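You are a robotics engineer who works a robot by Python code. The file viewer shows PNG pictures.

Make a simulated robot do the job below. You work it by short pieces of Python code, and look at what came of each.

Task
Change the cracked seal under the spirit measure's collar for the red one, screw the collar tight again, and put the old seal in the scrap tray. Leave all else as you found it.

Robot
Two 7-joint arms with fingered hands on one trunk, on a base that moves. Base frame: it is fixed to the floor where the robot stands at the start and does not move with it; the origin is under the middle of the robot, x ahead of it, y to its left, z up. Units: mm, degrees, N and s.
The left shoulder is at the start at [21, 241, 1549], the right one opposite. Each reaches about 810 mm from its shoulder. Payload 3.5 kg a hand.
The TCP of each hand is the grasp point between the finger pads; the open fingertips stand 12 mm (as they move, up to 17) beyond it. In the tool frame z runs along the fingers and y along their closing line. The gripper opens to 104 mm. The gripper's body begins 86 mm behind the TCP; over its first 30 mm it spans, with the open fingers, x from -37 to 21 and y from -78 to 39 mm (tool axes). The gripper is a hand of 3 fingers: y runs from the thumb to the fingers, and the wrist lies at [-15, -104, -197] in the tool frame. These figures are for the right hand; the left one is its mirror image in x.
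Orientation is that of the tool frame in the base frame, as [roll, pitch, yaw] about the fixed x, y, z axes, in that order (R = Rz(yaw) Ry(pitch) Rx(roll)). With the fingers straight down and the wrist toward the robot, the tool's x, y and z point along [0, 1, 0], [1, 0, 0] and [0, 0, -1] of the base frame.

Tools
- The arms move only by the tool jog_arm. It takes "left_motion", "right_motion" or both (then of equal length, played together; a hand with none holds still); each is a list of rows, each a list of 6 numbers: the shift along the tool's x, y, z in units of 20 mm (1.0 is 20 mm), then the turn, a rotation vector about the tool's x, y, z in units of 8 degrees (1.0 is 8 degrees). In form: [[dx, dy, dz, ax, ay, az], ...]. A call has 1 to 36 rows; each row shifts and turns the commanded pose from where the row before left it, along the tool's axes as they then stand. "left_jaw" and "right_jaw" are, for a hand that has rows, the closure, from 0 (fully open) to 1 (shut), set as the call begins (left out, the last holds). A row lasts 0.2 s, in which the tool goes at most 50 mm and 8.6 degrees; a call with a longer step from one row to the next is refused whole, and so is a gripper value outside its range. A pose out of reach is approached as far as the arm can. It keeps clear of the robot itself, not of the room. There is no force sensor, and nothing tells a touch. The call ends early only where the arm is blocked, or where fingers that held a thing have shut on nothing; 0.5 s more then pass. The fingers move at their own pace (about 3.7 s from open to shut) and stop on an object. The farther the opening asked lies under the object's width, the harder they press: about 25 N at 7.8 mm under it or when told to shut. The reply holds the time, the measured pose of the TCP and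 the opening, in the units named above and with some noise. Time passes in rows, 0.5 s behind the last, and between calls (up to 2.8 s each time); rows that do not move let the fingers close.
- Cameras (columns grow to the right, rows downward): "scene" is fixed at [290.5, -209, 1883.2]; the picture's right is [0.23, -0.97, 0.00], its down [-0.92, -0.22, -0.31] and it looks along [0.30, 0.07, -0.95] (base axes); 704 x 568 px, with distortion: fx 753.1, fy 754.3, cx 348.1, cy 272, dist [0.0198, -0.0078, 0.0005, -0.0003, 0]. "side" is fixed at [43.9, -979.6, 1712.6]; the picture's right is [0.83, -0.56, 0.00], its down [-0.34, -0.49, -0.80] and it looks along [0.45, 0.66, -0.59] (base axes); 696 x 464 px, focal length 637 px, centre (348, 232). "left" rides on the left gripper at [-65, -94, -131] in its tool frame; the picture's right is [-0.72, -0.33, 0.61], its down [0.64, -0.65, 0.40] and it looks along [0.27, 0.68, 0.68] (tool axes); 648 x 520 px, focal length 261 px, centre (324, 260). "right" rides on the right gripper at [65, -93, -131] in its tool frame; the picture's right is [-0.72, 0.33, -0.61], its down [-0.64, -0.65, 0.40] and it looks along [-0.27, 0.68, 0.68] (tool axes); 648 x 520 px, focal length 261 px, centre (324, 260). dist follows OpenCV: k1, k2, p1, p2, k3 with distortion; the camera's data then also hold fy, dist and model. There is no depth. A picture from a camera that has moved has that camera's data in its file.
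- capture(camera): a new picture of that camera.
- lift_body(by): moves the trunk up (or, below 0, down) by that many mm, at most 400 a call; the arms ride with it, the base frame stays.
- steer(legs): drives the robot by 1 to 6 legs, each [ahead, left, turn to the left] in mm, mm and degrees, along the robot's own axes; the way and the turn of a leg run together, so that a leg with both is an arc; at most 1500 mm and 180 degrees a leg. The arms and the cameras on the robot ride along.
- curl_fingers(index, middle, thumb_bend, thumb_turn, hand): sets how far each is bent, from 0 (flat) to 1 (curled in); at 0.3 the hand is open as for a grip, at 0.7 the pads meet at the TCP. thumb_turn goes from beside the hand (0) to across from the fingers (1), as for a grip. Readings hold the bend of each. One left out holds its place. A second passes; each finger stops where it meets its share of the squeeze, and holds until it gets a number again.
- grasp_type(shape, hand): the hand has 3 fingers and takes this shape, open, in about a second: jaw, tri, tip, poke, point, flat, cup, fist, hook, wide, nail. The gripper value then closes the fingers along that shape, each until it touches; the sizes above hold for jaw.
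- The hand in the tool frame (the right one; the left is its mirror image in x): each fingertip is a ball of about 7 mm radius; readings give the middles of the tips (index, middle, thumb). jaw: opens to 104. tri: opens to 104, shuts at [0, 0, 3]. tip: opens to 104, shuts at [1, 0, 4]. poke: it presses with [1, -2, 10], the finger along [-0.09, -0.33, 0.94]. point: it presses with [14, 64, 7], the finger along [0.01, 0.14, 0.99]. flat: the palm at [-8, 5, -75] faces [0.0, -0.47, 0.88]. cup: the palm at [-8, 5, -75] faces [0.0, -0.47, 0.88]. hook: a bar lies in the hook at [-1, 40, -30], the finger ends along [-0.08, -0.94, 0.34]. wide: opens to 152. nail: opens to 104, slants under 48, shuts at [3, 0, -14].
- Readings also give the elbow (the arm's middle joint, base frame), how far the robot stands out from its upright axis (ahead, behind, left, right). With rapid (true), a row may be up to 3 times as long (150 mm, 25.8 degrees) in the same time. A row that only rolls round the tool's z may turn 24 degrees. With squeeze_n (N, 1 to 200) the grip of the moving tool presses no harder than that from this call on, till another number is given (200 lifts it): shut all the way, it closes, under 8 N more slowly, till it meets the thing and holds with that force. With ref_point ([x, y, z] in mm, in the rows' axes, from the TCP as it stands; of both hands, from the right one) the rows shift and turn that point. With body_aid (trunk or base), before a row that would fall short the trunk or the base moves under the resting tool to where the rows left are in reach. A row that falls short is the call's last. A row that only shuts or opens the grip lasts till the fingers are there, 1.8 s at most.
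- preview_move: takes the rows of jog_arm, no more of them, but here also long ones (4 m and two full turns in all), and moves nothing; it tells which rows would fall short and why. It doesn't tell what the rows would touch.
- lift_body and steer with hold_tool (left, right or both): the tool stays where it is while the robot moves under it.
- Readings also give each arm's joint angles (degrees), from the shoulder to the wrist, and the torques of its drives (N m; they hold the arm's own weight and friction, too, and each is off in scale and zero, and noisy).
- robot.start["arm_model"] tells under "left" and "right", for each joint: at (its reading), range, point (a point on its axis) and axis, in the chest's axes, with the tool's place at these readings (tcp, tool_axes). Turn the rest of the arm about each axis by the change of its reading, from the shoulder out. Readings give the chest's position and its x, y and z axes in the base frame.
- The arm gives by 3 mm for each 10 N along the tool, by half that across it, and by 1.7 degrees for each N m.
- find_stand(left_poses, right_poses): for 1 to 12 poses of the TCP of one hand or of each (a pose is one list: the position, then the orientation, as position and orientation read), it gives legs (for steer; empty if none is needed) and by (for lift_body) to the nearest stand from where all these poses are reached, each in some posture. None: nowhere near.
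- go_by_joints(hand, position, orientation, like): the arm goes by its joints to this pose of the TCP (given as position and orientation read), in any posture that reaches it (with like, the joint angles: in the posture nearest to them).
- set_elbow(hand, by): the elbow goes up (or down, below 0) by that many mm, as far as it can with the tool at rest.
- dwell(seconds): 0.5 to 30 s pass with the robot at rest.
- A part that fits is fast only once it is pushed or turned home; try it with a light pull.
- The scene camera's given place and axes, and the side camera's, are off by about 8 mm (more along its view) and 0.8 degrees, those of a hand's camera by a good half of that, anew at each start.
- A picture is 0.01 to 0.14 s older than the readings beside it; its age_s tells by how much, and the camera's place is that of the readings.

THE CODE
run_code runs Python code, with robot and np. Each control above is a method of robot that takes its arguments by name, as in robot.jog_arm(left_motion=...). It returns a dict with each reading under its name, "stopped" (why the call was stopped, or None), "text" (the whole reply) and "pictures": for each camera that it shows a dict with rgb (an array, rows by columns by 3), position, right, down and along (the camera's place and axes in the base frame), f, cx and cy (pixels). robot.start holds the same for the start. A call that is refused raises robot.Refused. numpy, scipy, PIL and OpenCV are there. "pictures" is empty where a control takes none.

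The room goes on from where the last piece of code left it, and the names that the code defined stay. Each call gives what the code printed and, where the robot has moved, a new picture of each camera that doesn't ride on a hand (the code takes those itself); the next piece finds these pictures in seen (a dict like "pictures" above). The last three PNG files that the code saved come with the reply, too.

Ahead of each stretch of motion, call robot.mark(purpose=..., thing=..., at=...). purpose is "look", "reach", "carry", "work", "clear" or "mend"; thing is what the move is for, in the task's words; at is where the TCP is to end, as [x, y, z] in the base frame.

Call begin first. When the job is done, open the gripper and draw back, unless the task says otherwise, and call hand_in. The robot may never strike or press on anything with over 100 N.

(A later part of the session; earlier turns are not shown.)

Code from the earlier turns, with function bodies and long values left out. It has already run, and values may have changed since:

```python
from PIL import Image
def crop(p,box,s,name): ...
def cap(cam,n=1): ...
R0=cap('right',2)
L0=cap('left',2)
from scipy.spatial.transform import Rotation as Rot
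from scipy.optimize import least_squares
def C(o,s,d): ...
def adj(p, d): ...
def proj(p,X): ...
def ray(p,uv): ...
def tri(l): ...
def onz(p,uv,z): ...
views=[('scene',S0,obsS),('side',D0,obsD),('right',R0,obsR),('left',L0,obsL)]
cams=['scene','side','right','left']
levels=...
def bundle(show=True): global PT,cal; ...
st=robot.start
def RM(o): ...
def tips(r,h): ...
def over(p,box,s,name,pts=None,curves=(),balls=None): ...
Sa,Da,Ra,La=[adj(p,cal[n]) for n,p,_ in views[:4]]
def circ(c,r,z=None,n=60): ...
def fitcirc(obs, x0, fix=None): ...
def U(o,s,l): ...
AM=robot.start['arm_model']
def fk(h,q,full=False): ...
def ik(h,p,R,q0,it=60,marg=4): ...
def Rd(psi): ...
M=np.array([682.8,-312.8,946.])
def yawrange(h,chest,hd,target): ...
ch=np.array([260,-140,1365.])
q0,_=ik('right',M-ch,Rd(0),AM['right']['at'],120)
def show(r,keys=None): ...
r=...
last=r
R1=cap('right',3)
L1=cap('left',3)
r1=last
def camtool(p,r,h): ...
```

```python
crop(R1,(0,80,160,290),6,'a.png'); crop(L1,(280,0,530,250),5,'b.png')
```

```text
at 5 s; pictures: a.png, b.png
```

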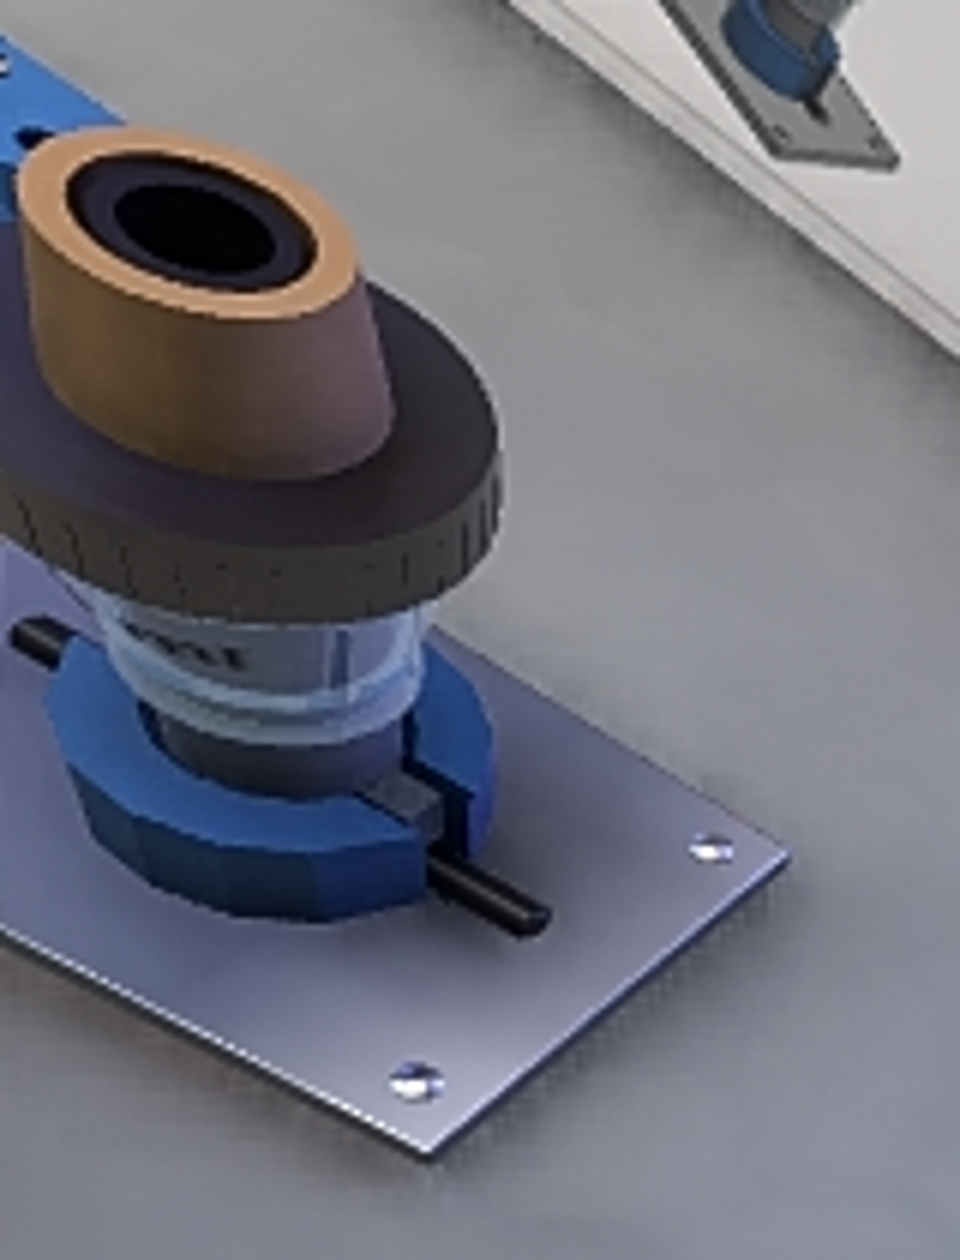

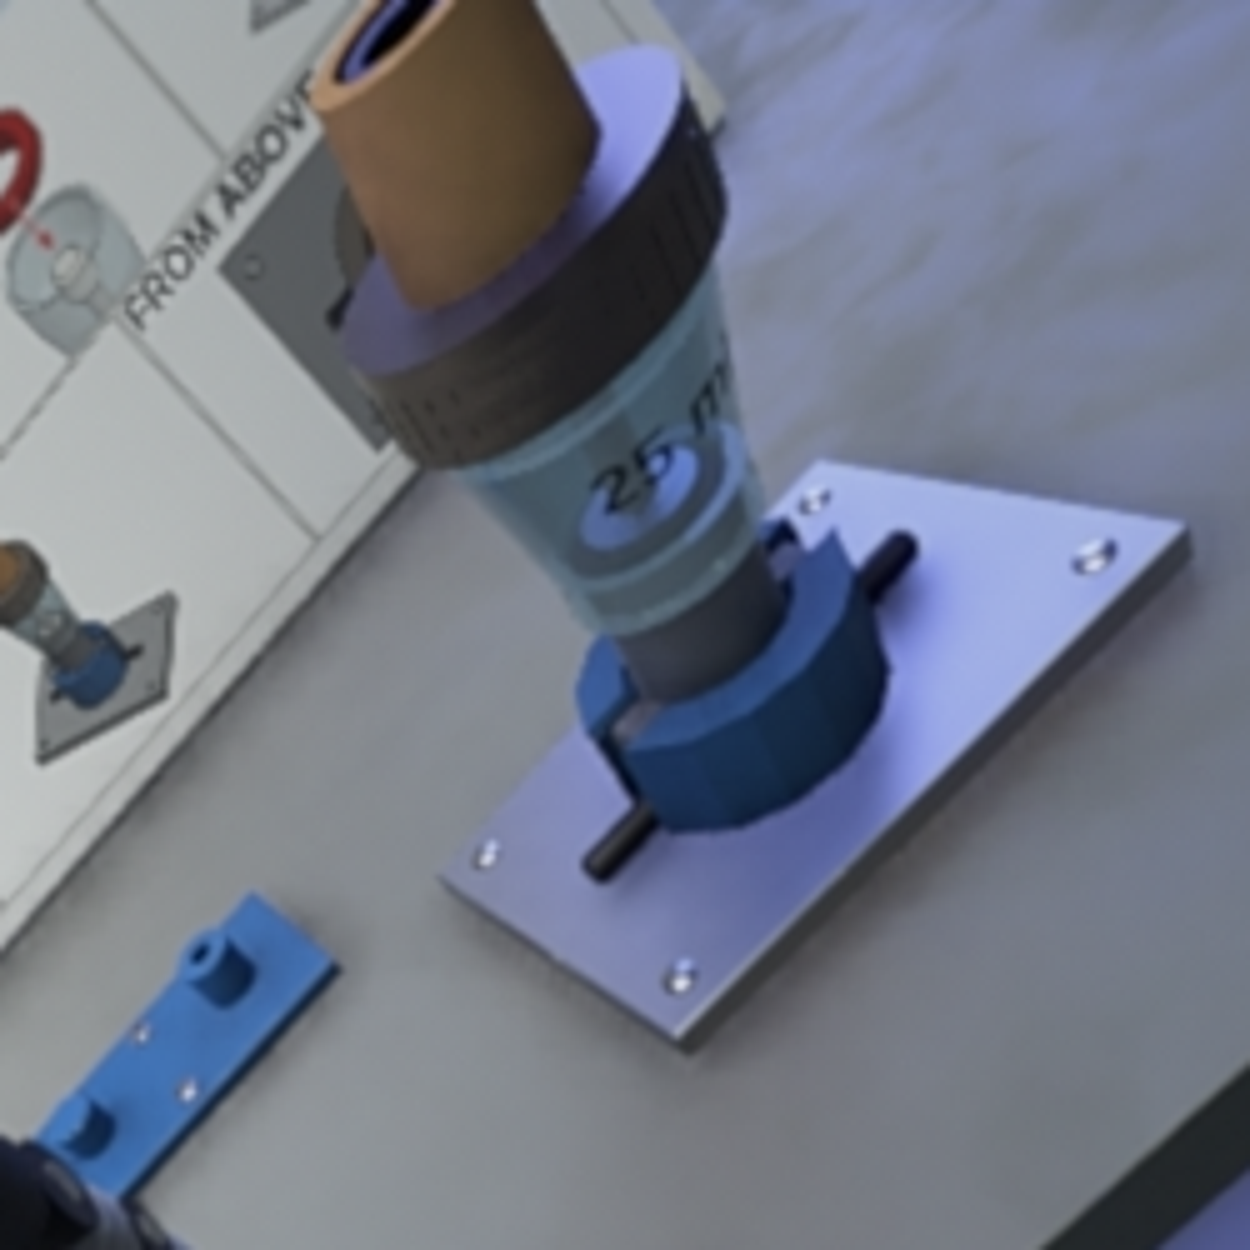

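```python
views.append(('right',R1,{**C((0,80),6,dict(cork=(190,221),mFR=(791,854),mNR=(426,1152),sFR=(711,849),sNR=(416,1082))),'cBR':(247,207.5)}))
views.append(('left',L1,{**C((280,0),5,dict(mFL=(439,877),mNL=(679,1037),mNR=(1186,523),mFR=(819,460),sFL=(486,854),sNL=(680,977),sNR=(1095,556),sFR=(814,500),bFR=(254,891),bNR=(338,962),pegB=(201,953),pegA=(74,1114),bsF=(141,1033),bsN=(188,1091))),'k2':(218.5,394),'pNL':(218.7,423)}))
bundle(False); print({k:PT[k] for k in ['cork','mFL','mFR','mNL','mNR','seal','tc']}, np.mean([PT[k] for k in levels[0]],0))
Sa,Da,Ra,La,R1a,L1a=[adj(p,cal[n]) for n,p,_ in views[:6]]
print('collar top',fitcirc([(Sa,U((340,160),6,[(756,420),(800,338),(870,311),(1015,430),(885,543),(790,505),(980,508)])),(L1a,U((280,0),5,[(342,345),(375,375),(470,337),(560,268),(640,182),(683,90),(650,45),(600,55)])),(R1a,U((0,80),6,[(10,475),(130,525),(290,548),(420,527),(498,440),(460,345),(390,290)]))],[683,-313,950,28]))
print('collar bot',fitcirc([(L1a,U((280,0),5,[(445,468),(530,440),(620,372),(700,280)])),(R1a,U((0,80),6,[(20,550),(140,603),(290,625),(420,603),(480,562)]))],[683,-313,935,28],fix={3:28}))
MT={'right':(np.array([65,-93.4,-131.]),camtool(R1,r1,'right')[1]),'left':(np.array([-65,-93.6,-131.]),camtool(L1,r1,'left')[1])}
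mlog={'right':[camtool(R1,r1,'right'),camtool(R0,st,'right')],'left':[camtool(L1,r1,'left'),camtool(L0,st,'left')]}
def pose(h,p=None):
    p=p or cap(h); Mc=np.array([p['right'],p['down'],p['along']]).T
    u,_,vt=np.linalg.svd(Mc@np.mean([m[1] for m in mlog[h]],0).T); Rt=u@vt
    return p['position']-Rt@MT[h][0],Rt
def psi_of(R): return np.degrees(np.arctan2(R[1,1],R[0,1]))
cmd={h:pose(h) for h in('left','right')}
def rows_from(start,poses):
    p,R=start; out=[]
    for p2,R2 in poses:
        out.append([float(v) for v in np.r_[R.T@(p2-p)/20,Rot.from_matrix(R.T@R2).as_rotvec(degrees=True)/8]]); p,R=p2,R2
    return out
from scipy.spatial.transform import Slerp
from scipy.special import comb
def path(start,p2,R2,n,via=(),ease=True):
    p,R=start; cp=np.array([p,*via,p2],float); k=len(cp)-1
    tt=np.linspace(0,1,400); B=sum(comb(k,i)*(tt**i*(1-tt)**(k-i))[:,None]*cp[i] for i in range(k+1))
    L=np.r_[0,np.cumsum(np.linalg.norm(np.diff(B,axis=0),axis=1))]+1e-9*tt
    w=np.ones(n)
    if ease and n>=5: w[[0,-1]]=.35; w[[1,-2]]=.75
    s=np.clip(np.cumsum(w)/w.sum(),0,1); sl=Slerp([0,1],Rot.from_matrix([R,R2]))
    return [(np.array([np.interp(a*L[-1],L,B[:,j]) for j in range(3)]),sl(a).as_matrix()) for a in s]
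def jog(left=None,right=None,**kw):
    global last
    a={}
    if left: a['left_motion']=rows_from(cmd['left'],left)
    if right: a['right_motion']=rows_from(cmd['right'],right)
    r=robot.jog_arm(**a,**kw); last=r
    if r['stopped']: print('STOPPED',r['text'])
    for h,ps in(('left',left),('right',right)):
        p=cap(h); mlog[h].append(camtool(p,r,h))
        if ps:
            cmd[h]=ps[-1]; P_,R_=pose(h,p)
            print(h,'t',r['time_s'],'pos',P_,'psi %.2f'%psi_of(R_),'err',P_-cmd[h][0],'rot err',Rot.from_matrix(R_@cmd[h][1].T).as_rotvec(degrees=True),'gap',r[h+'_finger_gap'],'\n  tips',r[h+'_fingertips'],'q',r[h+'_joint angles'],'tau',r[h+'_joint torques'],'chest',r['chest position'])
    return r
pr=path(cmd['right'],np.array([683,-313,1005.]),Rd(-75),14,via=[[683,-330,1076]])
pl=path(cmd['left'],np.array([565,-150,950.]),Rd(-45),10); pl+= [pl[-1]]*4
ext=[(M,Rd(-75))]+[(M,Rd(a)) for a in range(-60,211,15)]
print(robot.preview_move(right_motion=rows_from(cmd['right'],pr+ext),left_motion=rows_from(cmd['left'],pl+[pl[-1]]*len(ext)))['text'])
print(cmd)
```

```text
rms 0.6136456791991233 {'scene': array([ 1.94,  1.46,  2.52, -0.12,  0.45, -0.16]), 'side': array([ 4.08,  1.01,  2.95, -0.85, -0.21, -0.23]), 'right': array([ -1.91,  -0.58, -10.92,   0.02,   0.28,  -0.05]), 'left': array([ 0.1 , -1.22, -0.45,  0.44, -0.21,  0.34])}
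{'cork': array([ 682.54, -313.28,  984.73]), 'mFL': array([ 720.37, -250.4 ,  845.56]), 'mFR': array([ 732.92, -369.19,  845.69]), 'mNL': array([ 631.98, -259.48,  845.42]), 'mNR': array([ 644.58, -377.48,  845.75]), 'seal': array([554.42, 329.38, 846.06]), 'tc': array([ 586.72, -544.34,  838.04])} [ 682.47 -314.14  845.61]
collar top (array([ 683.  , -313.36,  956.07,   28.23]), np.float64(0.4861237936811964))
collar bot (array([ 682.67, -313.51,  938.63,   28.  ]), np.float64(0.19228315829711032))
every row is in reach
left fingertips at the last pose, as now bent (base frame): [[601.0, -195.0, 946.0], [614.0, -183.0, 945.0], [523.0, -108.0, 947.0]]
right fingertips at the last pose, as now bent (base frame): [[635.0, -347.0, 943.0], [626.0, -332.0, 942.0], [734.0, -283.0, 944.0]]
{'left': (array([ 548.95, -164.8 ,  915.97]), array([[-0.,  1.,  0.],
       [ 1.,  0.,  0.],
       [ 0.,  0., -1.]])), 'right': (array([ 649.61, -559.08, 1075.64]), array([[-0.01,  1.  , -0.  ],
       [ 1.  ,  0.01, -0.  ],
       [-0.  , -0.  , -1.  ]]))}
at 5 s; pictures: scene, side
```

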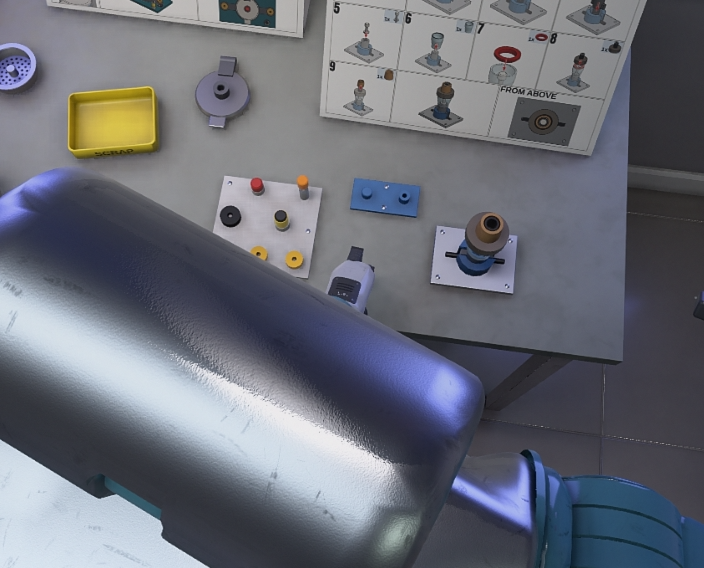

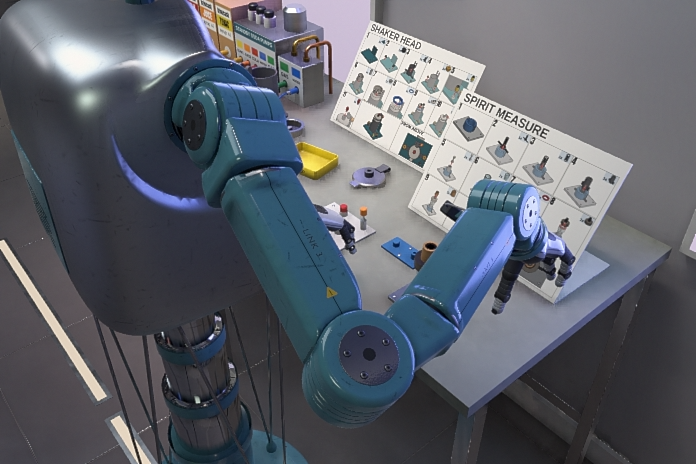

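```python
M=np.array([682.7,-313.5,950.])
robot.mark(purpose='reach',thing="spirit measure's collar",at=M.tolist())
pr=path(cmd['right'],np.array([683.7,-313.2,985.]),Rd(-75),14,via=[[680,-330,1076],[683.7,-313.2,1060]])
pl=path(cmd['left'],np.array([555,-135,945.]),Rd(-45),9); pl+= [pl[-1]]*5
print(np.array([p for p,_ in pr]))
r=jog(left=pl,right=pr,right_jaw=0.25,left_jaw=0.3)
R2=cap('right',3); L2=cap('left',3); r2=r
def tipsw(h,p,r): 
    P_,R_=pose(h,p); return P_+np.array(r[h+'_fingertips'])@R_.T
TR=tipsw('right',R2,r); TL=tipsw('left',L2,r)
over(adj(R2,cal['right']),(0,0,648,520),2,'a.png',list(PT.values()),balls=TR)
over(adj(L2,cal['left']),(140,20,420,300),4.5,'b.png',list(PT.values()),balls=np.r_[TR,TL])
```

```text
[[ 650.75 -550.5  1075.64]
 [ 653.19 -532.1  1075.6 ]
 [ 656.47 -507.58 1075.38]
 [ 659.75 -483.06 1074.93]
 [ 663.06 -458.56 1074.15]
 [ 666.38 -434.07 1072.89]
 [ 669.73 -409.64 1070.9 ]
 [ 673.09 -385.34 1067.72]
 [ 676.45 -361.42 1062.44]
 [ 679.7  -338.89 1052.93]
 [ 682.27 -321.77 1035.64]
 [ 683.44 -314.59 1012.16]
 [ 683.68 -313.29  993.66]
 [ 683.7  -313.2   985.  ]]
left t 8.3 pos [ 554.34 -134.78  942.06] psi -44.98 err [-0.66  0.22 -2.94] rot err [-0.04 -0.13  0.02] gap 71.5 
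  tips [[-5.8, 43.4, 3.8], [10.5, 42.9, 3.5], [-0.3, -43.6, 2.7]] q [28.8, 29.1, -75.7, 121.4, 11.3, -68.1, 38.0] tau [6.7, -0.32, 3.54, 5.19, -0.26, 0.46, 0.05] chest [278.6, -140.7, 1369.8]
right t 8.3 pos [ 682.64 -312.34  984.  ] psi -75.26 err [-1.06  0.86 -1.  ] rot err [-0.21  0.16 -0.26] gap 78.8 
  tips [[5.6, 46.0, 4.5], [-11.1, 45.8, 4.6], [-0.7, -46.9, 2.9]] q [68.0, 23.5, -95.8, 97.9, 49.0, -111.9, 151.9] tau [11.43, 0.01, 5.55, 1.63, -0.33, -0.55, 0.03] chest [278.6, -140.7, 1369.8]
at 8 s; pictures: scene, side, a.png, b.png
```

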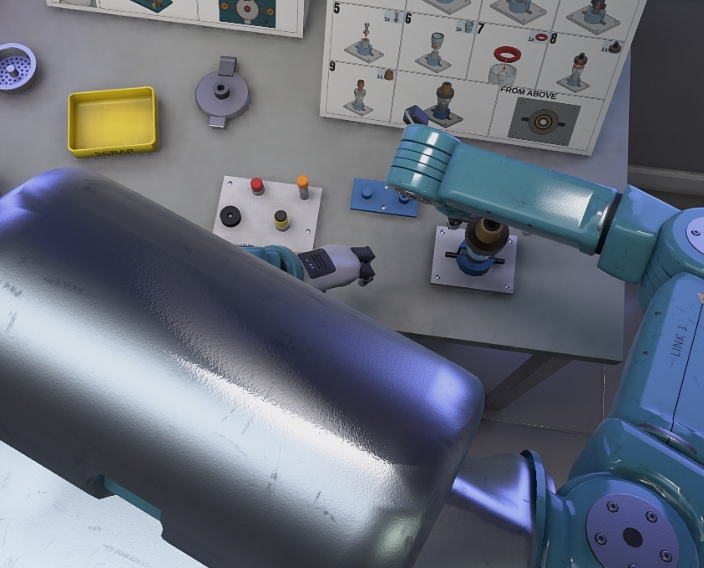

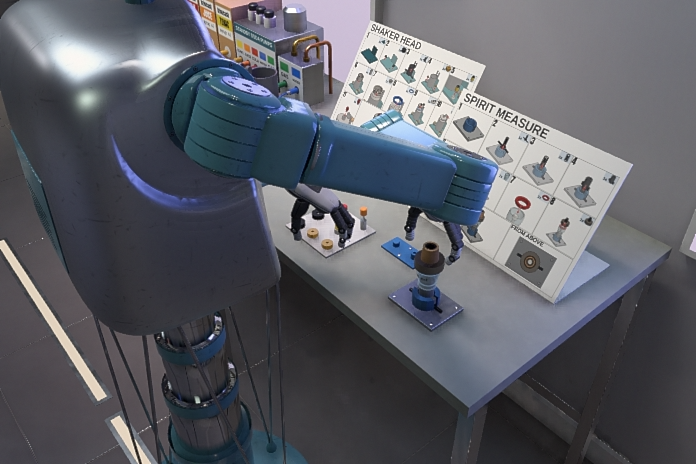

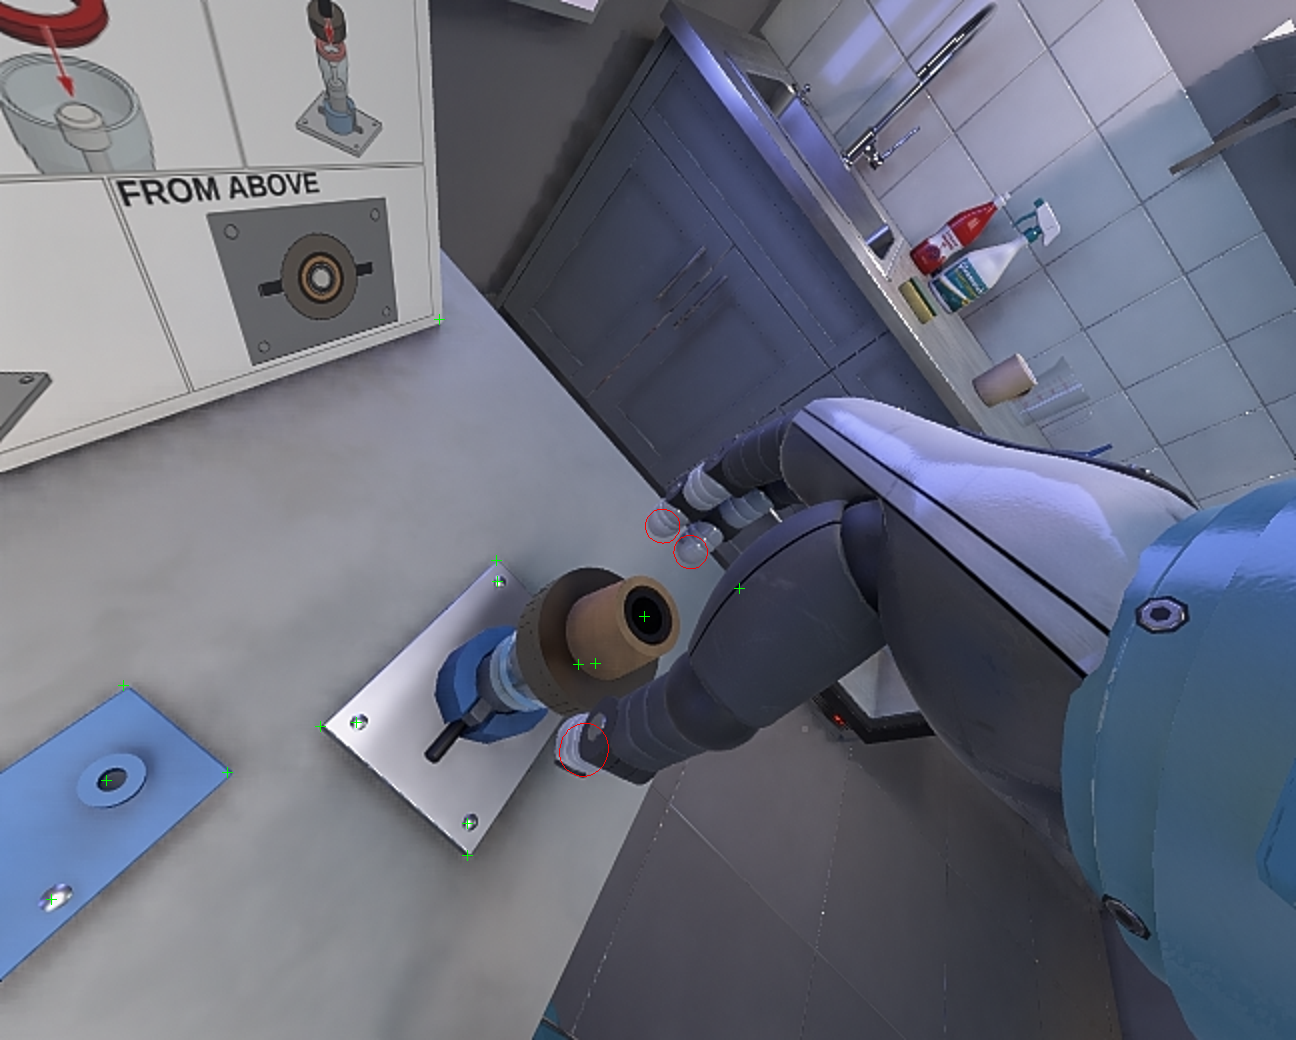

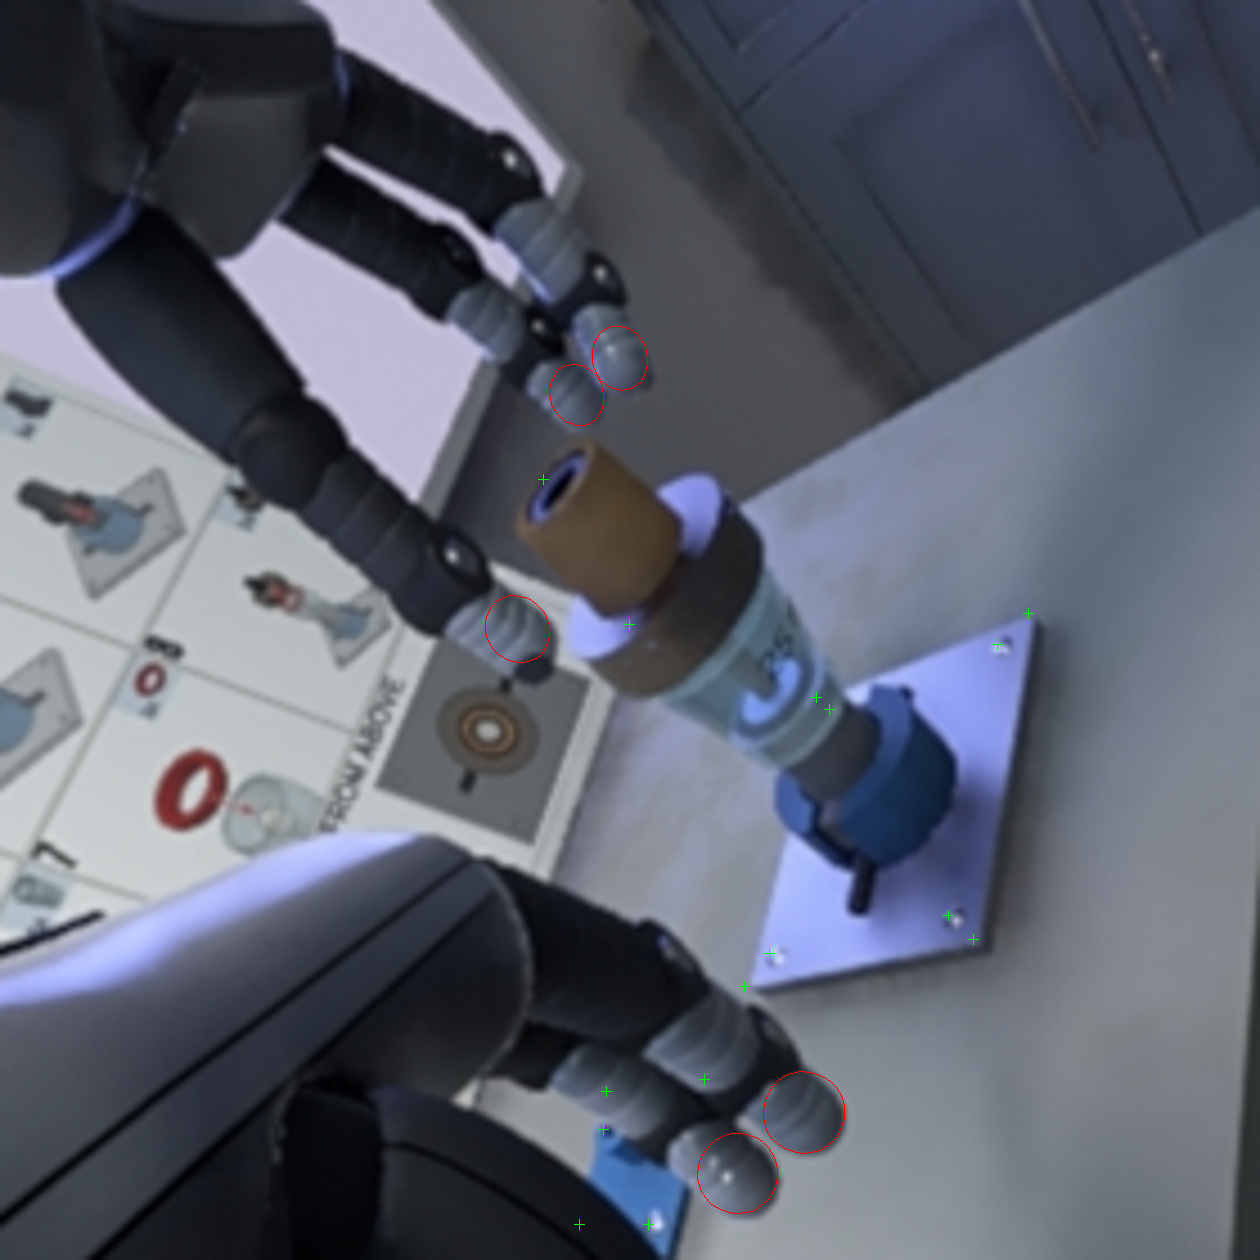

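```python
crop(R2,(140,260,380,440),5.5,'a.png')
print(r2['left_position'],r2['right_position'],r2['left_orientation'],r2['right_orientation'])
print([m[0] for m in mlog['right']],[m[0] for m in mlog['left']])
```

```text
[554.1, -135.5, 944.1] [681.9, -311.0, 985.8] [179.8, 0.0, 45.0] [179.8, 0.3, 14.7]
[array([  65.49,  -92.96, -130.1 ]), array([  64.24,  -93.11, -128.45]), array([  65.11,  -91.88, -129.36])] [array([ -66.84,  -93.83, -131.32]), array([ -63.4,  -94.5, -132.3]), array([ -64.49,  -93.74, -129.03])]
at 8 s; pictures: a.png
```

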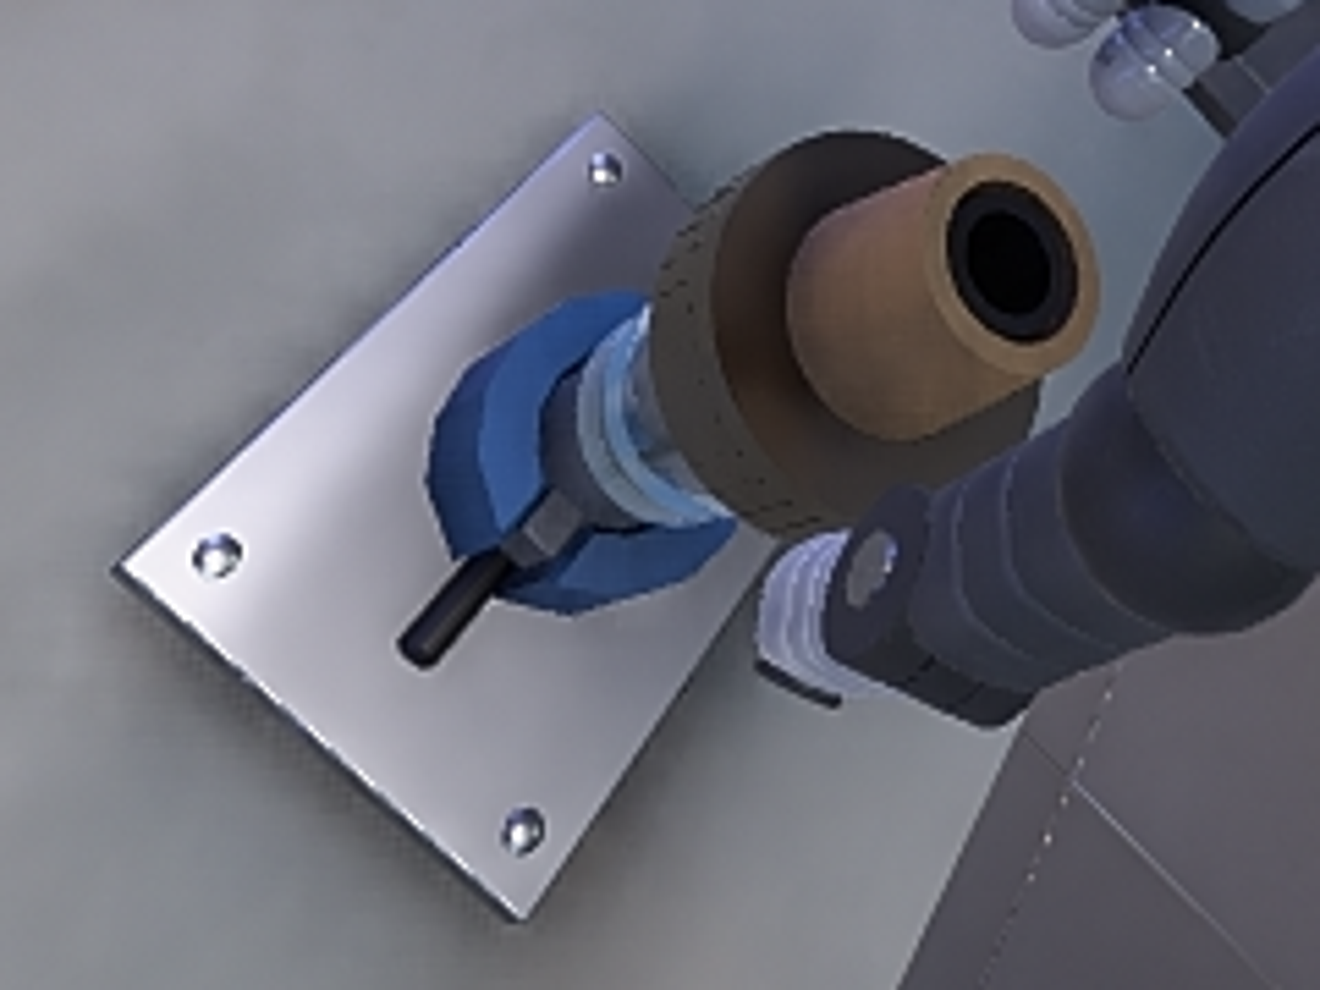

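```python
views.append(('right',R2,{**C((140,260),5.5,dict(cork=(1012,261),mFR=(600,110),mFL=(118,568),mNL=(524,918),sFR=(603,168),sFL=(217,555),sNL=(522,831))),'cBR':(220.7,161.5),'bFR':(64.5,343.7),'bNR':(115.3,386),'pegB':(56,390),'bsF':(28,449)}))
views.append(('left',L2,C((140,20),4.5,dict(cork=(557,487),mFL=(751,990),mNL=(983,945),mNR=(1035,617),sFL=(775,957),sNL=(955,918),sNR=(1001,647),bFR=(606,1128),bsN=(656,1222)))))
# (view seeing, view of hand owning, X, uv, sigma)
ties=[(6,6,TR[0],(332.2,260.9),.7),(6,6,TR[1],(346.7,273.1),.7),(7,7,TL[0],U((140,20),4.5,[(806,1114)])[0],.7),(7,7,TL[1],U((140,20),4.5,[(742,1178)])[0],.7),(7,6,TR[0],U((140,20),4.5,[(622,360)])[0],.7),(7,6,TR[1],U((140,20),4.5,[(578,400)])[0],.7)]
def bundle():
    global cal,PT,VA,voff
    names=sorted({k for _,_,o in views for k in o if sum(k in v[2] for v in views)>1}); nv=len(views)
    X0=np.array([PT[k] if k in PT else tri([(p,o[k]) for _,p,o in views if k in o]) for k in names])
    def unpack(x):
        c={n:x[6*i:6*i+6] for i,n in enumerate(cams)}; vo=x[24:24+6*nv].reshape(-1,6); X=dict(zip(names,x[24+6*nv:].reshape(-1,3))); va=[]
        for (n,p,o),d in zip(views,vo):
            q=adj(p,c[n]+np.r_[0,0,0,d[3:]]); q['position']=q['position']+d[:3]; va.append(q)
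        return c,vo,X,va
    def res(x):
        c,vo,X,va=unpack(x); r=[]
        for (n,p,o),q in zip(views,va):
            ks=[k for k in o if k in X]
            r+=list(((proj(q,np.array([X[k] for k in ks]))-np.array([o[k] for k in ks]))/0.35).ravel())
        for i,j,Xk,uv,s in ties: r+=list((proj(va[i],Xk+vo[j,:3])[0]-uv)/s)
        for n in cams: r+=list(c[n]/((1 if n in('scene','side') else 0.6)*np.array([5,5,12,.5,.5,.5])))
        r+=list((vo/np.array([.8,.8,.8,.08,.08,.08])).ravel())
        for g in levels:
            z=np.array([X[k][2] for k in g]); r+=list((z-z.mean())/(0.3 if 'tc' not in g else 3))
        return np.array(r)
    s=least_squares(res,np.r_[np.concatenate([cal[n] for n in cams]),np.zeros(6*nv),X0.ravel()],loss='soft_l1')
    cal,voff,PT,VA=unpack(s.x); print('rms',np.sqrt(np.mean(s.fun**2)),cal); print(voff)
bundle(); print({k:PT[k] for k in ['cork','mFL','mFR','mNL','mNR','seal','tc','bFR','pNL']}, np.mean([PT[k] for k in levels[0]],0))
print('collar top',fitcirc([(VA[6],U((140,260),5.5,[(850,131),(770,165),(718,250),(716,340),(765,445),(840,510),(940,160),(1036,410)])),(VA[5],U((280,0),5,[(342,345),(375,375),(470,337),(560,268),(640,182),(683,90),(650,45),(600,55)])),(VA[4],U((0,80),6,[(10,475),(130,525),(290,548),(420,527),(498,440),(460,345),(390,290)]))],[683,-313,950,28]))
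print('collar bot',fitcirc([(VA[6],U((140,260),5.5,[(665,250),(649,340),(675,440),(740,517)])),(VA[5],U((280,0),5,[(445,468),(530,440),(620,372),(700,280)])),(VA[4],U((0,80),6,[(20,550),(140,603),(290,625),(420,603),(480,562)]))],[683,-313,935,28],fix={3:28}))
```

```text
rms 3.0517802412655506 {'scene': array([ 2.42,  2.07,  2.13, -0.16,  0.39, -0.19]), 'side': array([ 6.36,  3.27,  0.97, -0.77, -0.36, -0.16]), 'right': array([ -3.11,   1.54, -11.45,   0.07,   0.32,   0.09]), 'left': array([-0.94, -2.27, -1.47,  0.22, -0.05,  0.48])}
[[-0.03 -0.06 -0.02 -0.    0.01 -0.  ]
 [ 0.06 -0.09 -0.06 -0.01 -0.01 -0.  ]
 [-0.61  0.15  0.35  0.   -0.02 -0.04]
 [ 0.61 -0.16 -0.19  0.   -0.01 -0.04]
 [ 0.31 -0.06 -0.39 -0.    0.01  0.01]
 [-0.89  0.34 -0.63 -0.02  0.01  0.1 ]
 [ 0.27 -0.28  0.13  0.    0.03  0.03]
 [ 0.02  0.17  1.14  0.04  0.   -0.01]]
{'cork': array([ 681.54, -313.44,  983.55]), 'mFL': array([ 719.62, -250.06,  844.23]), 'mFR': array([ 732.03, -369.29,  844.33]), 'mNL': array([ 631.14, -259.44,  844.11]), 'mNR': array([ 643.48, -377.63,  844.45]), 'seal': array([551.93, 328.55, 847.75]), 'tc': array([ 586.07, -544.84,  836.52]), 'bFR': array([ 776.58, -213.59,  841.8 ]), 'pNL': array([580.91,  61.86, 842.83])} [ 681.57 -314.11  844.28]
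collar top (array([ 681.44, -313.91,  955.64,   27.97]), np.float64(0.4922981538429046))
collar bot (array([ 681.63, -313.88,  938.02,   28.01]), np.float64(0.20961595832365945))
at 8 s; pictures: none, as the robot has not moved
```

```python
for i,((n,p,o),q) in enumerate(zip(views,VA)):
    for k in list(o):
        if k in PT:
            e=np.linalg.norm(proj(q,PT[k])[0]-o[k])
            if e>2: print('outlier',i,k,e); del o[k]
AX=np.array([681.5,-313.9])
cmd['right']=(cmd['right'][0]+[-1,.9,-.5],Rot.from_rotvec([-.15,.15,-.2],degrees=True).as_matrix()@cmd['right'][1])
cmd['left']=(cmd['left'][0]+[-.7,0,-1.6],cmd['left'][1])
GO=np.array([-2.,0,0])
def cpose(psi,z,ax=None):
    R=Rd(psi); return (np.r_[AX if ax is None else ax,z]-R@GO,R)
robot.mark(purpose='reach',thing="spirit measure's collar",at=cpose(-75,950.5)[0].tolist())
jog(right=path(cmd['right'],*cpose(-75,950.5),3))
jog(right=[cmd['right']],right_jaw=1.0)
def look(tag=None,boxR=(200,220,420,440),boxL=(200,60,400,260),s=4):
    a=cap('right',2); b=cap('left',2)
    ia=over(a,boxR,s,None); ib=over(b,boxL,s*(boxR[3]-boxR[1])/(boxL[3]-boxL[1]),None)
    im=Image.new('RGB',(ia.width+ib.width,ia.height)); im.paste(ia,(0,0)); im.paste(ib,(ia.width,0)); im.save((tag or 'a')+'.png')
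    return a,b
R3,L3=look('a')
```

```text
outlier 0 bsF 14.634817951936407
outlier 1 bsF 9.37353790781996
outlier 2 bsF 3.840834012452859
outlier 3 bsF 4.501919887772219
outlier 6 bsF 2.905972938395218
outlier 7 bFR 7.717859267484221
right t 9.3 pos [ 684.87 -312.7   951.61] psi -74.59 err [1.44 0.69 1.11] rot err [ 0.4  -0.22  0.41] gap 78.8 
  tips [[5.6, 46.0, 4.5], [-11.1, 45.8, 4.6], [-0.7, -46.9, 2.9]] q [64.8, 22.7, -97.3, 93.7, 45.2, -107.2, 151.0] tau [11.27, -0.58, 5.24, 1.72, -0.29, -0.56, 0.05] chest [278.6, -140.7, 1369.8]
right t 11.3 pos [ 684.76 -312.55  951.75] psi -74.62 err [1.33 0.83 1.25] rot err [ 0.41 -0.29  0.38] gap 43.9 
  tips [[5.7, 29.1, 4.3], [-12.3, 30.3, 4.2], [0.3, -32.8, 2.7]] q [64.8, 22.6, -97.3, 93.8, 45.2, -107.2, 151.1] tau [11.36, -0.36, 5.16, 1.68, -0.3, -0.51, -0.01] chest [278.6, -140.7, 1369.8]
at 11 s; pictures: scene, side, a.png
```

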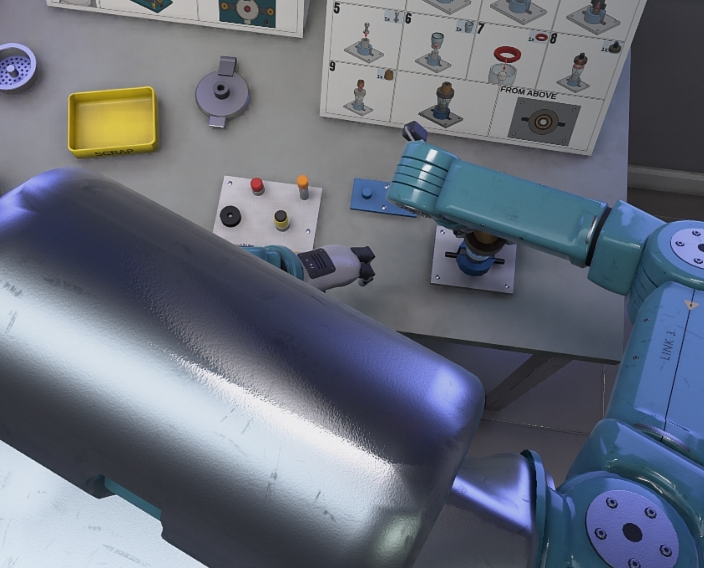

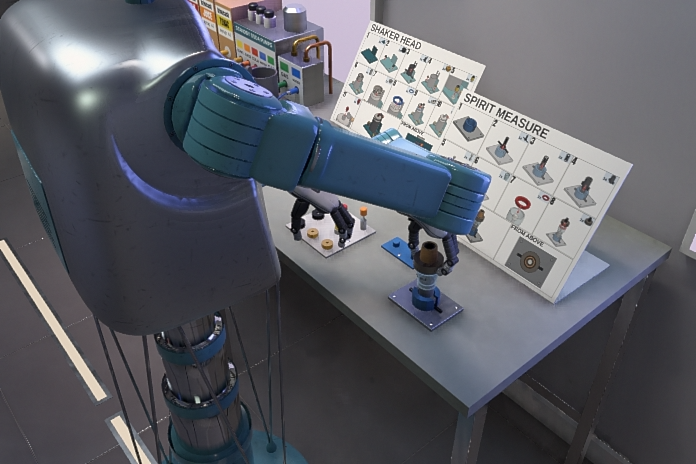

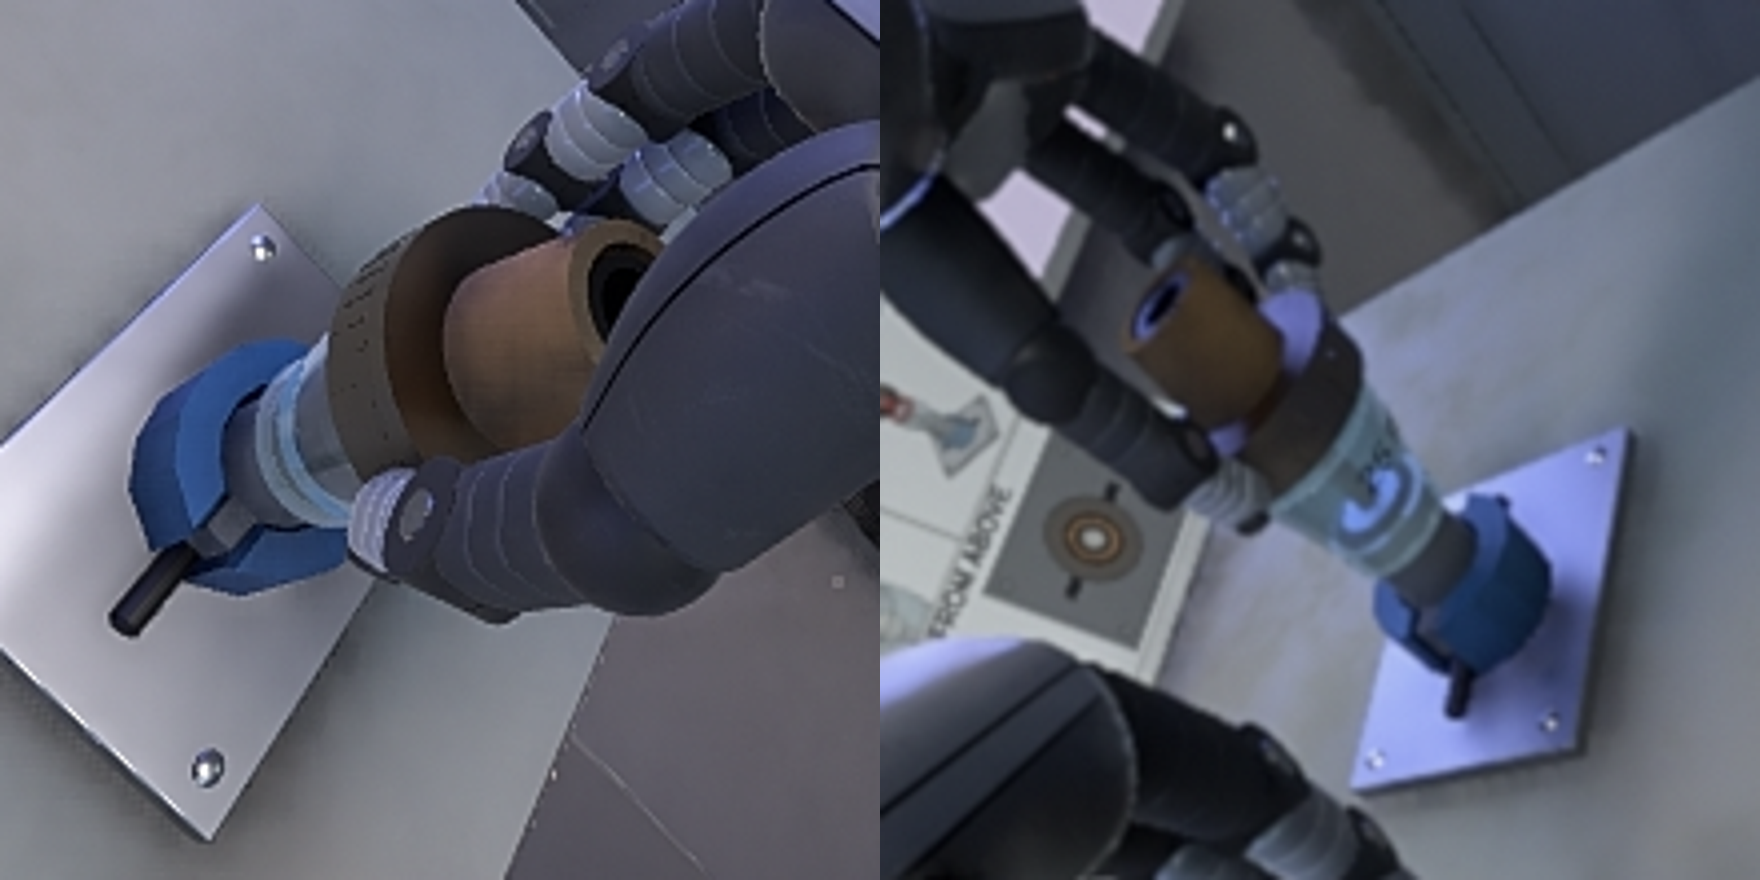

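```python
for v in views: v[2].pop('bsF',None)
views[6][2]['bsN']=(28,449)
bundle()
print('collar top',fitcirc([(VA[6],U((140,260),5.5,[(850,131),(770,165),(718,250),(716,340),(765,445),(840,510),(940,160),(1036,410)])),(VA[5],U((280,0),5,[(342,345),(375,375),(470,337),(560,268),(640,182),(683,90),(650,45),(600,55)])),(VA[4],U((0,80),6,[(10,475),(130,525),(290,548),(420,527),(498,440),(460,345),(390,290)]))],[683,-313,950,28]),PT['cork'],np.mean([PT[k] for k in levels[0]],0))
AX=(PT['cork'][:2]+np.mean([PT[k] for k in levels[0]],0)[:2])/2; print(AX)
cmd['right']=(cmd['right'][0]+[1,0,.5],Rot.from_rotvec([.2,-.15,.2],degrees=True).as_matrix()@cmd['right'][1])
robot.mark(purpose='work',thing="unscrew the spirit measure's collar",at=cpose(-35,951)[0].tolist())
jog(right=[cpose(a,951) for a in(-71,-65,-58,-51,-43,-35)])
R4,L4=look('a')
```

```text
rms 1.396692123234075 {'scene': array([ 3.22,  1.85,  1.95, -0.16,  0.36, -0.13]), 'side': array([ 5.97,  3.2 ,  1.5 , -0.78, -0.32, -0.12]), 'right': array([ -2.89,   1.6 , -11.11,   0.08,   0.29,   0.08]), 'left': array([-0.84, -2.42, -1.72,  0.2 , -0.06,  0.48])}
[[-0.02 -0.08 -0.02 -0.    0.01 -0.  ]
 [ 0.06 -0.09 -0.06 -0.01 -0.01 -0.  ]
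 [-0.48  0.11  0.35 -0.01 -0.01 -0.02]
 [ 0.62 -0.15 -0.16  0.   -0.01 -0.04]
 [ 0.24 -0.04 -0.34 -0.    0.01  0.01]
 [-0.53  0.3  -0.95 -0.01  0.01  0.12]
 [ 0.26 -0.3   0.16  0.02  0.02  0.02]
 [-0.15  0.26  1.38  0.02 -0.01 -0.01]]
collar top (array([ 681.42, -314.12,  955.54,   27.93]), np.float64(0.5202291888408426)) [ 681.52 -313.66  983.54] [ 681.56 -314.27  844.24]
[ 681.54 -313.97]
right t 12.8 pos [ 682.42 -313.26  951.01] psi -34.93 err [-0.27 -0.93  0.01] rot err [-0.3  -0.2   0.07] gap 42.4 
  tips [[6.2, 28.4, 4.2], [-11.5, 30.6, 3.9], [-4.4, -34.2, 2.6]] q [71.8, 31.7, -110.9, 109.9, 30.4, -90.1, 128.3] tau [10.44, 1.02, 4.64, 1.81, -0.28, -0.24, -0.13] chest [278.8, -140.6, 1369.3]
at 13 s; pictures: scene, side, a.png
```

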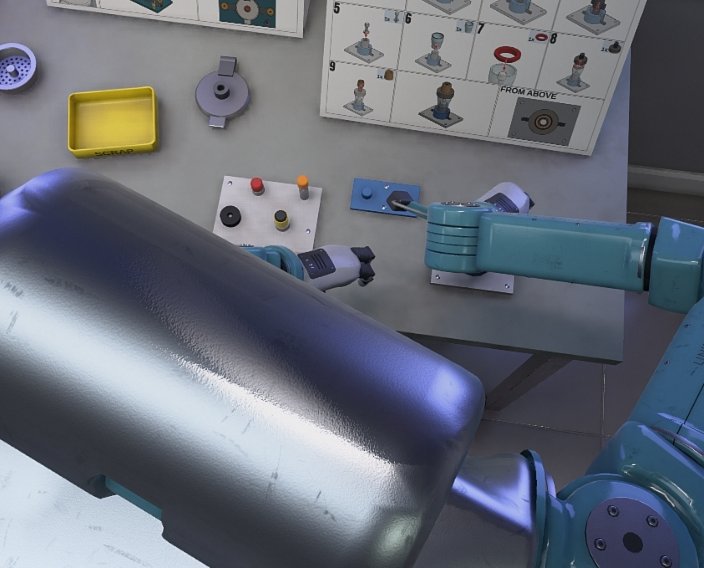

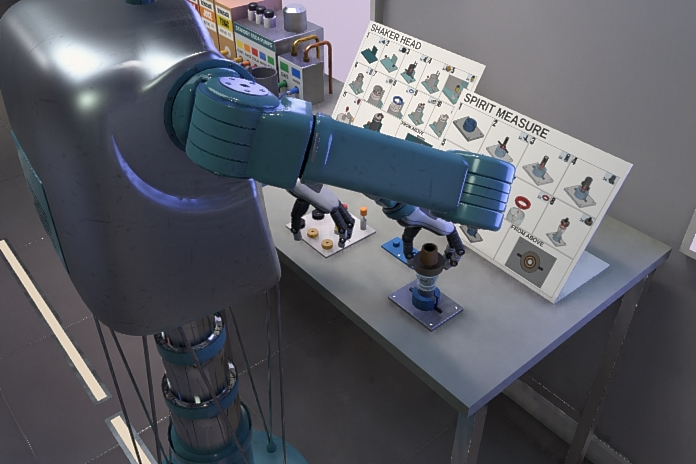

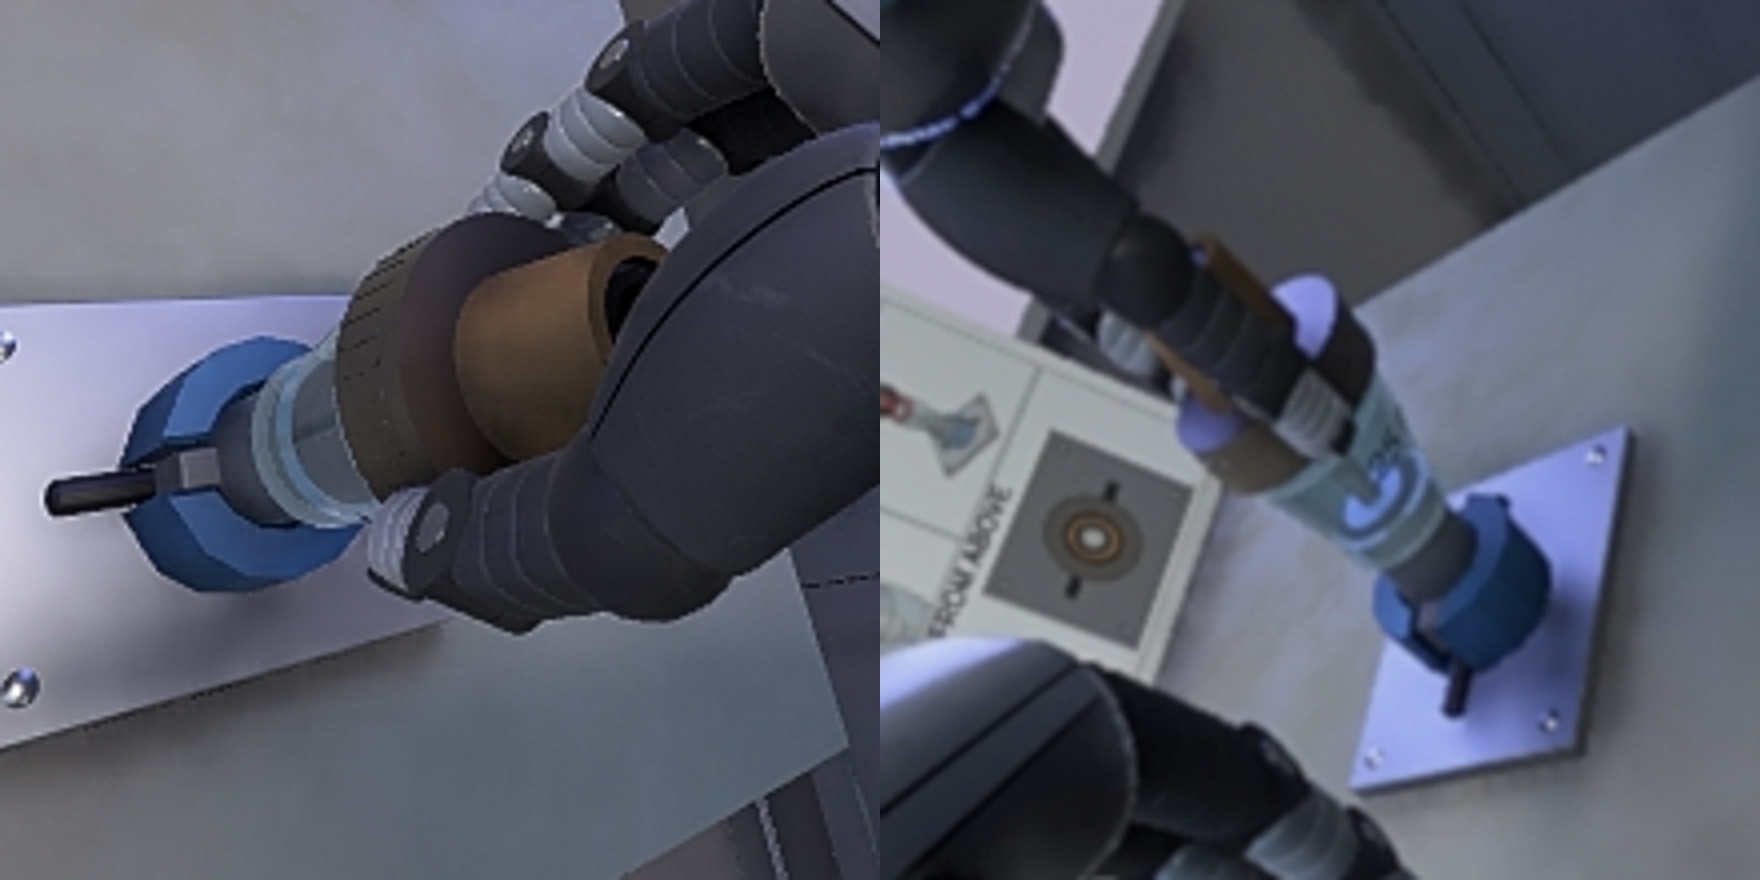

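```python
def toolcam(h,p):
    # camera expressed in a frame fixed to the tool (tool at psi=0 pointing down, TCP at origin)
    q=dict(p); Rm=np.mean([m[1] for m in mlog[h]],0); q['position']=Rd(0)@MT[h][0]; q['right'],q['down'],q['along']=(Rd(0)@Rm).T
    return adj(q,cal[h])
for p,l in((R3,[(485,206),(425,222),(392,280),(384,340),(395,400),(425,455),(540,220)]),(R4,[(495,212),(440,228),(408,285),(400,340),(410,410),(437,470),(555,225)])):
    x,e=fitcirc([(toolcam('right',p),U((200,220),4,l))],[0.1,-2,4,28],fix={3:28}); print(Rd(0).T@x[:3],e)
    print(fitcirc([(adj(p,cal['right']),U((200,220),4,l))],[681,-314,955,28],fix={3:28}))
def mcurves(dz=0): return [circ(AX,28,955.6+dz),circ(AX,28,938+dz),circ(AX,13,983.5+dz)]
def two(a,b,name):
    im=Image.new('RGB',(a.width+b.width,max(a.height,b.height))); im.paste(a,(0,0)); im.paste(b,(a.width,0)); im.save(name)
pp=[PT[k] for k in levels[0]+levels[1]]
two(over(adj(R3,cal['right']),(200,240,400,440),4,None,pp,mcurves()),over(adj(R4,cal['right']),(180,240,380,440),4,None,pp,mcurves()),'a.png')
two(over(adj(L3,cal['left']),(240,100,380,240),6,None,pp,mcurves()),over(adj(L4,cal['left']),(240,100,380,240),6,None,pp,mcurves()),'b.png')
print(np.mean([m[0] for m in mlog['right']],0),np.mean([m[0] for m in mlog['left']],0), L2['position'],L3['position'],L4['position'])
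```

```text
[-4.07 -1.12 -4.78] 0.30840943080923405
(array([ 680.46, -313.16,  956.05,   28.  ]), np.float64(0.30906532542921555))
[ -4.51  -6.12 -11.89] 0.3876396861550493
(array([ 674.45, -312.8 ,  963.59,   28.  ]), np.float64(0.37293289312579386))
[  65.14  -93.14 -130.03] [ -64.71  -93.82 -129.97] [ 441.9 -114.5 1072.8] [ 442.  -114.5 1072.8] [ 442.  -114.4 1072.8]
at 13 s; pictures: a.png, b.png
```

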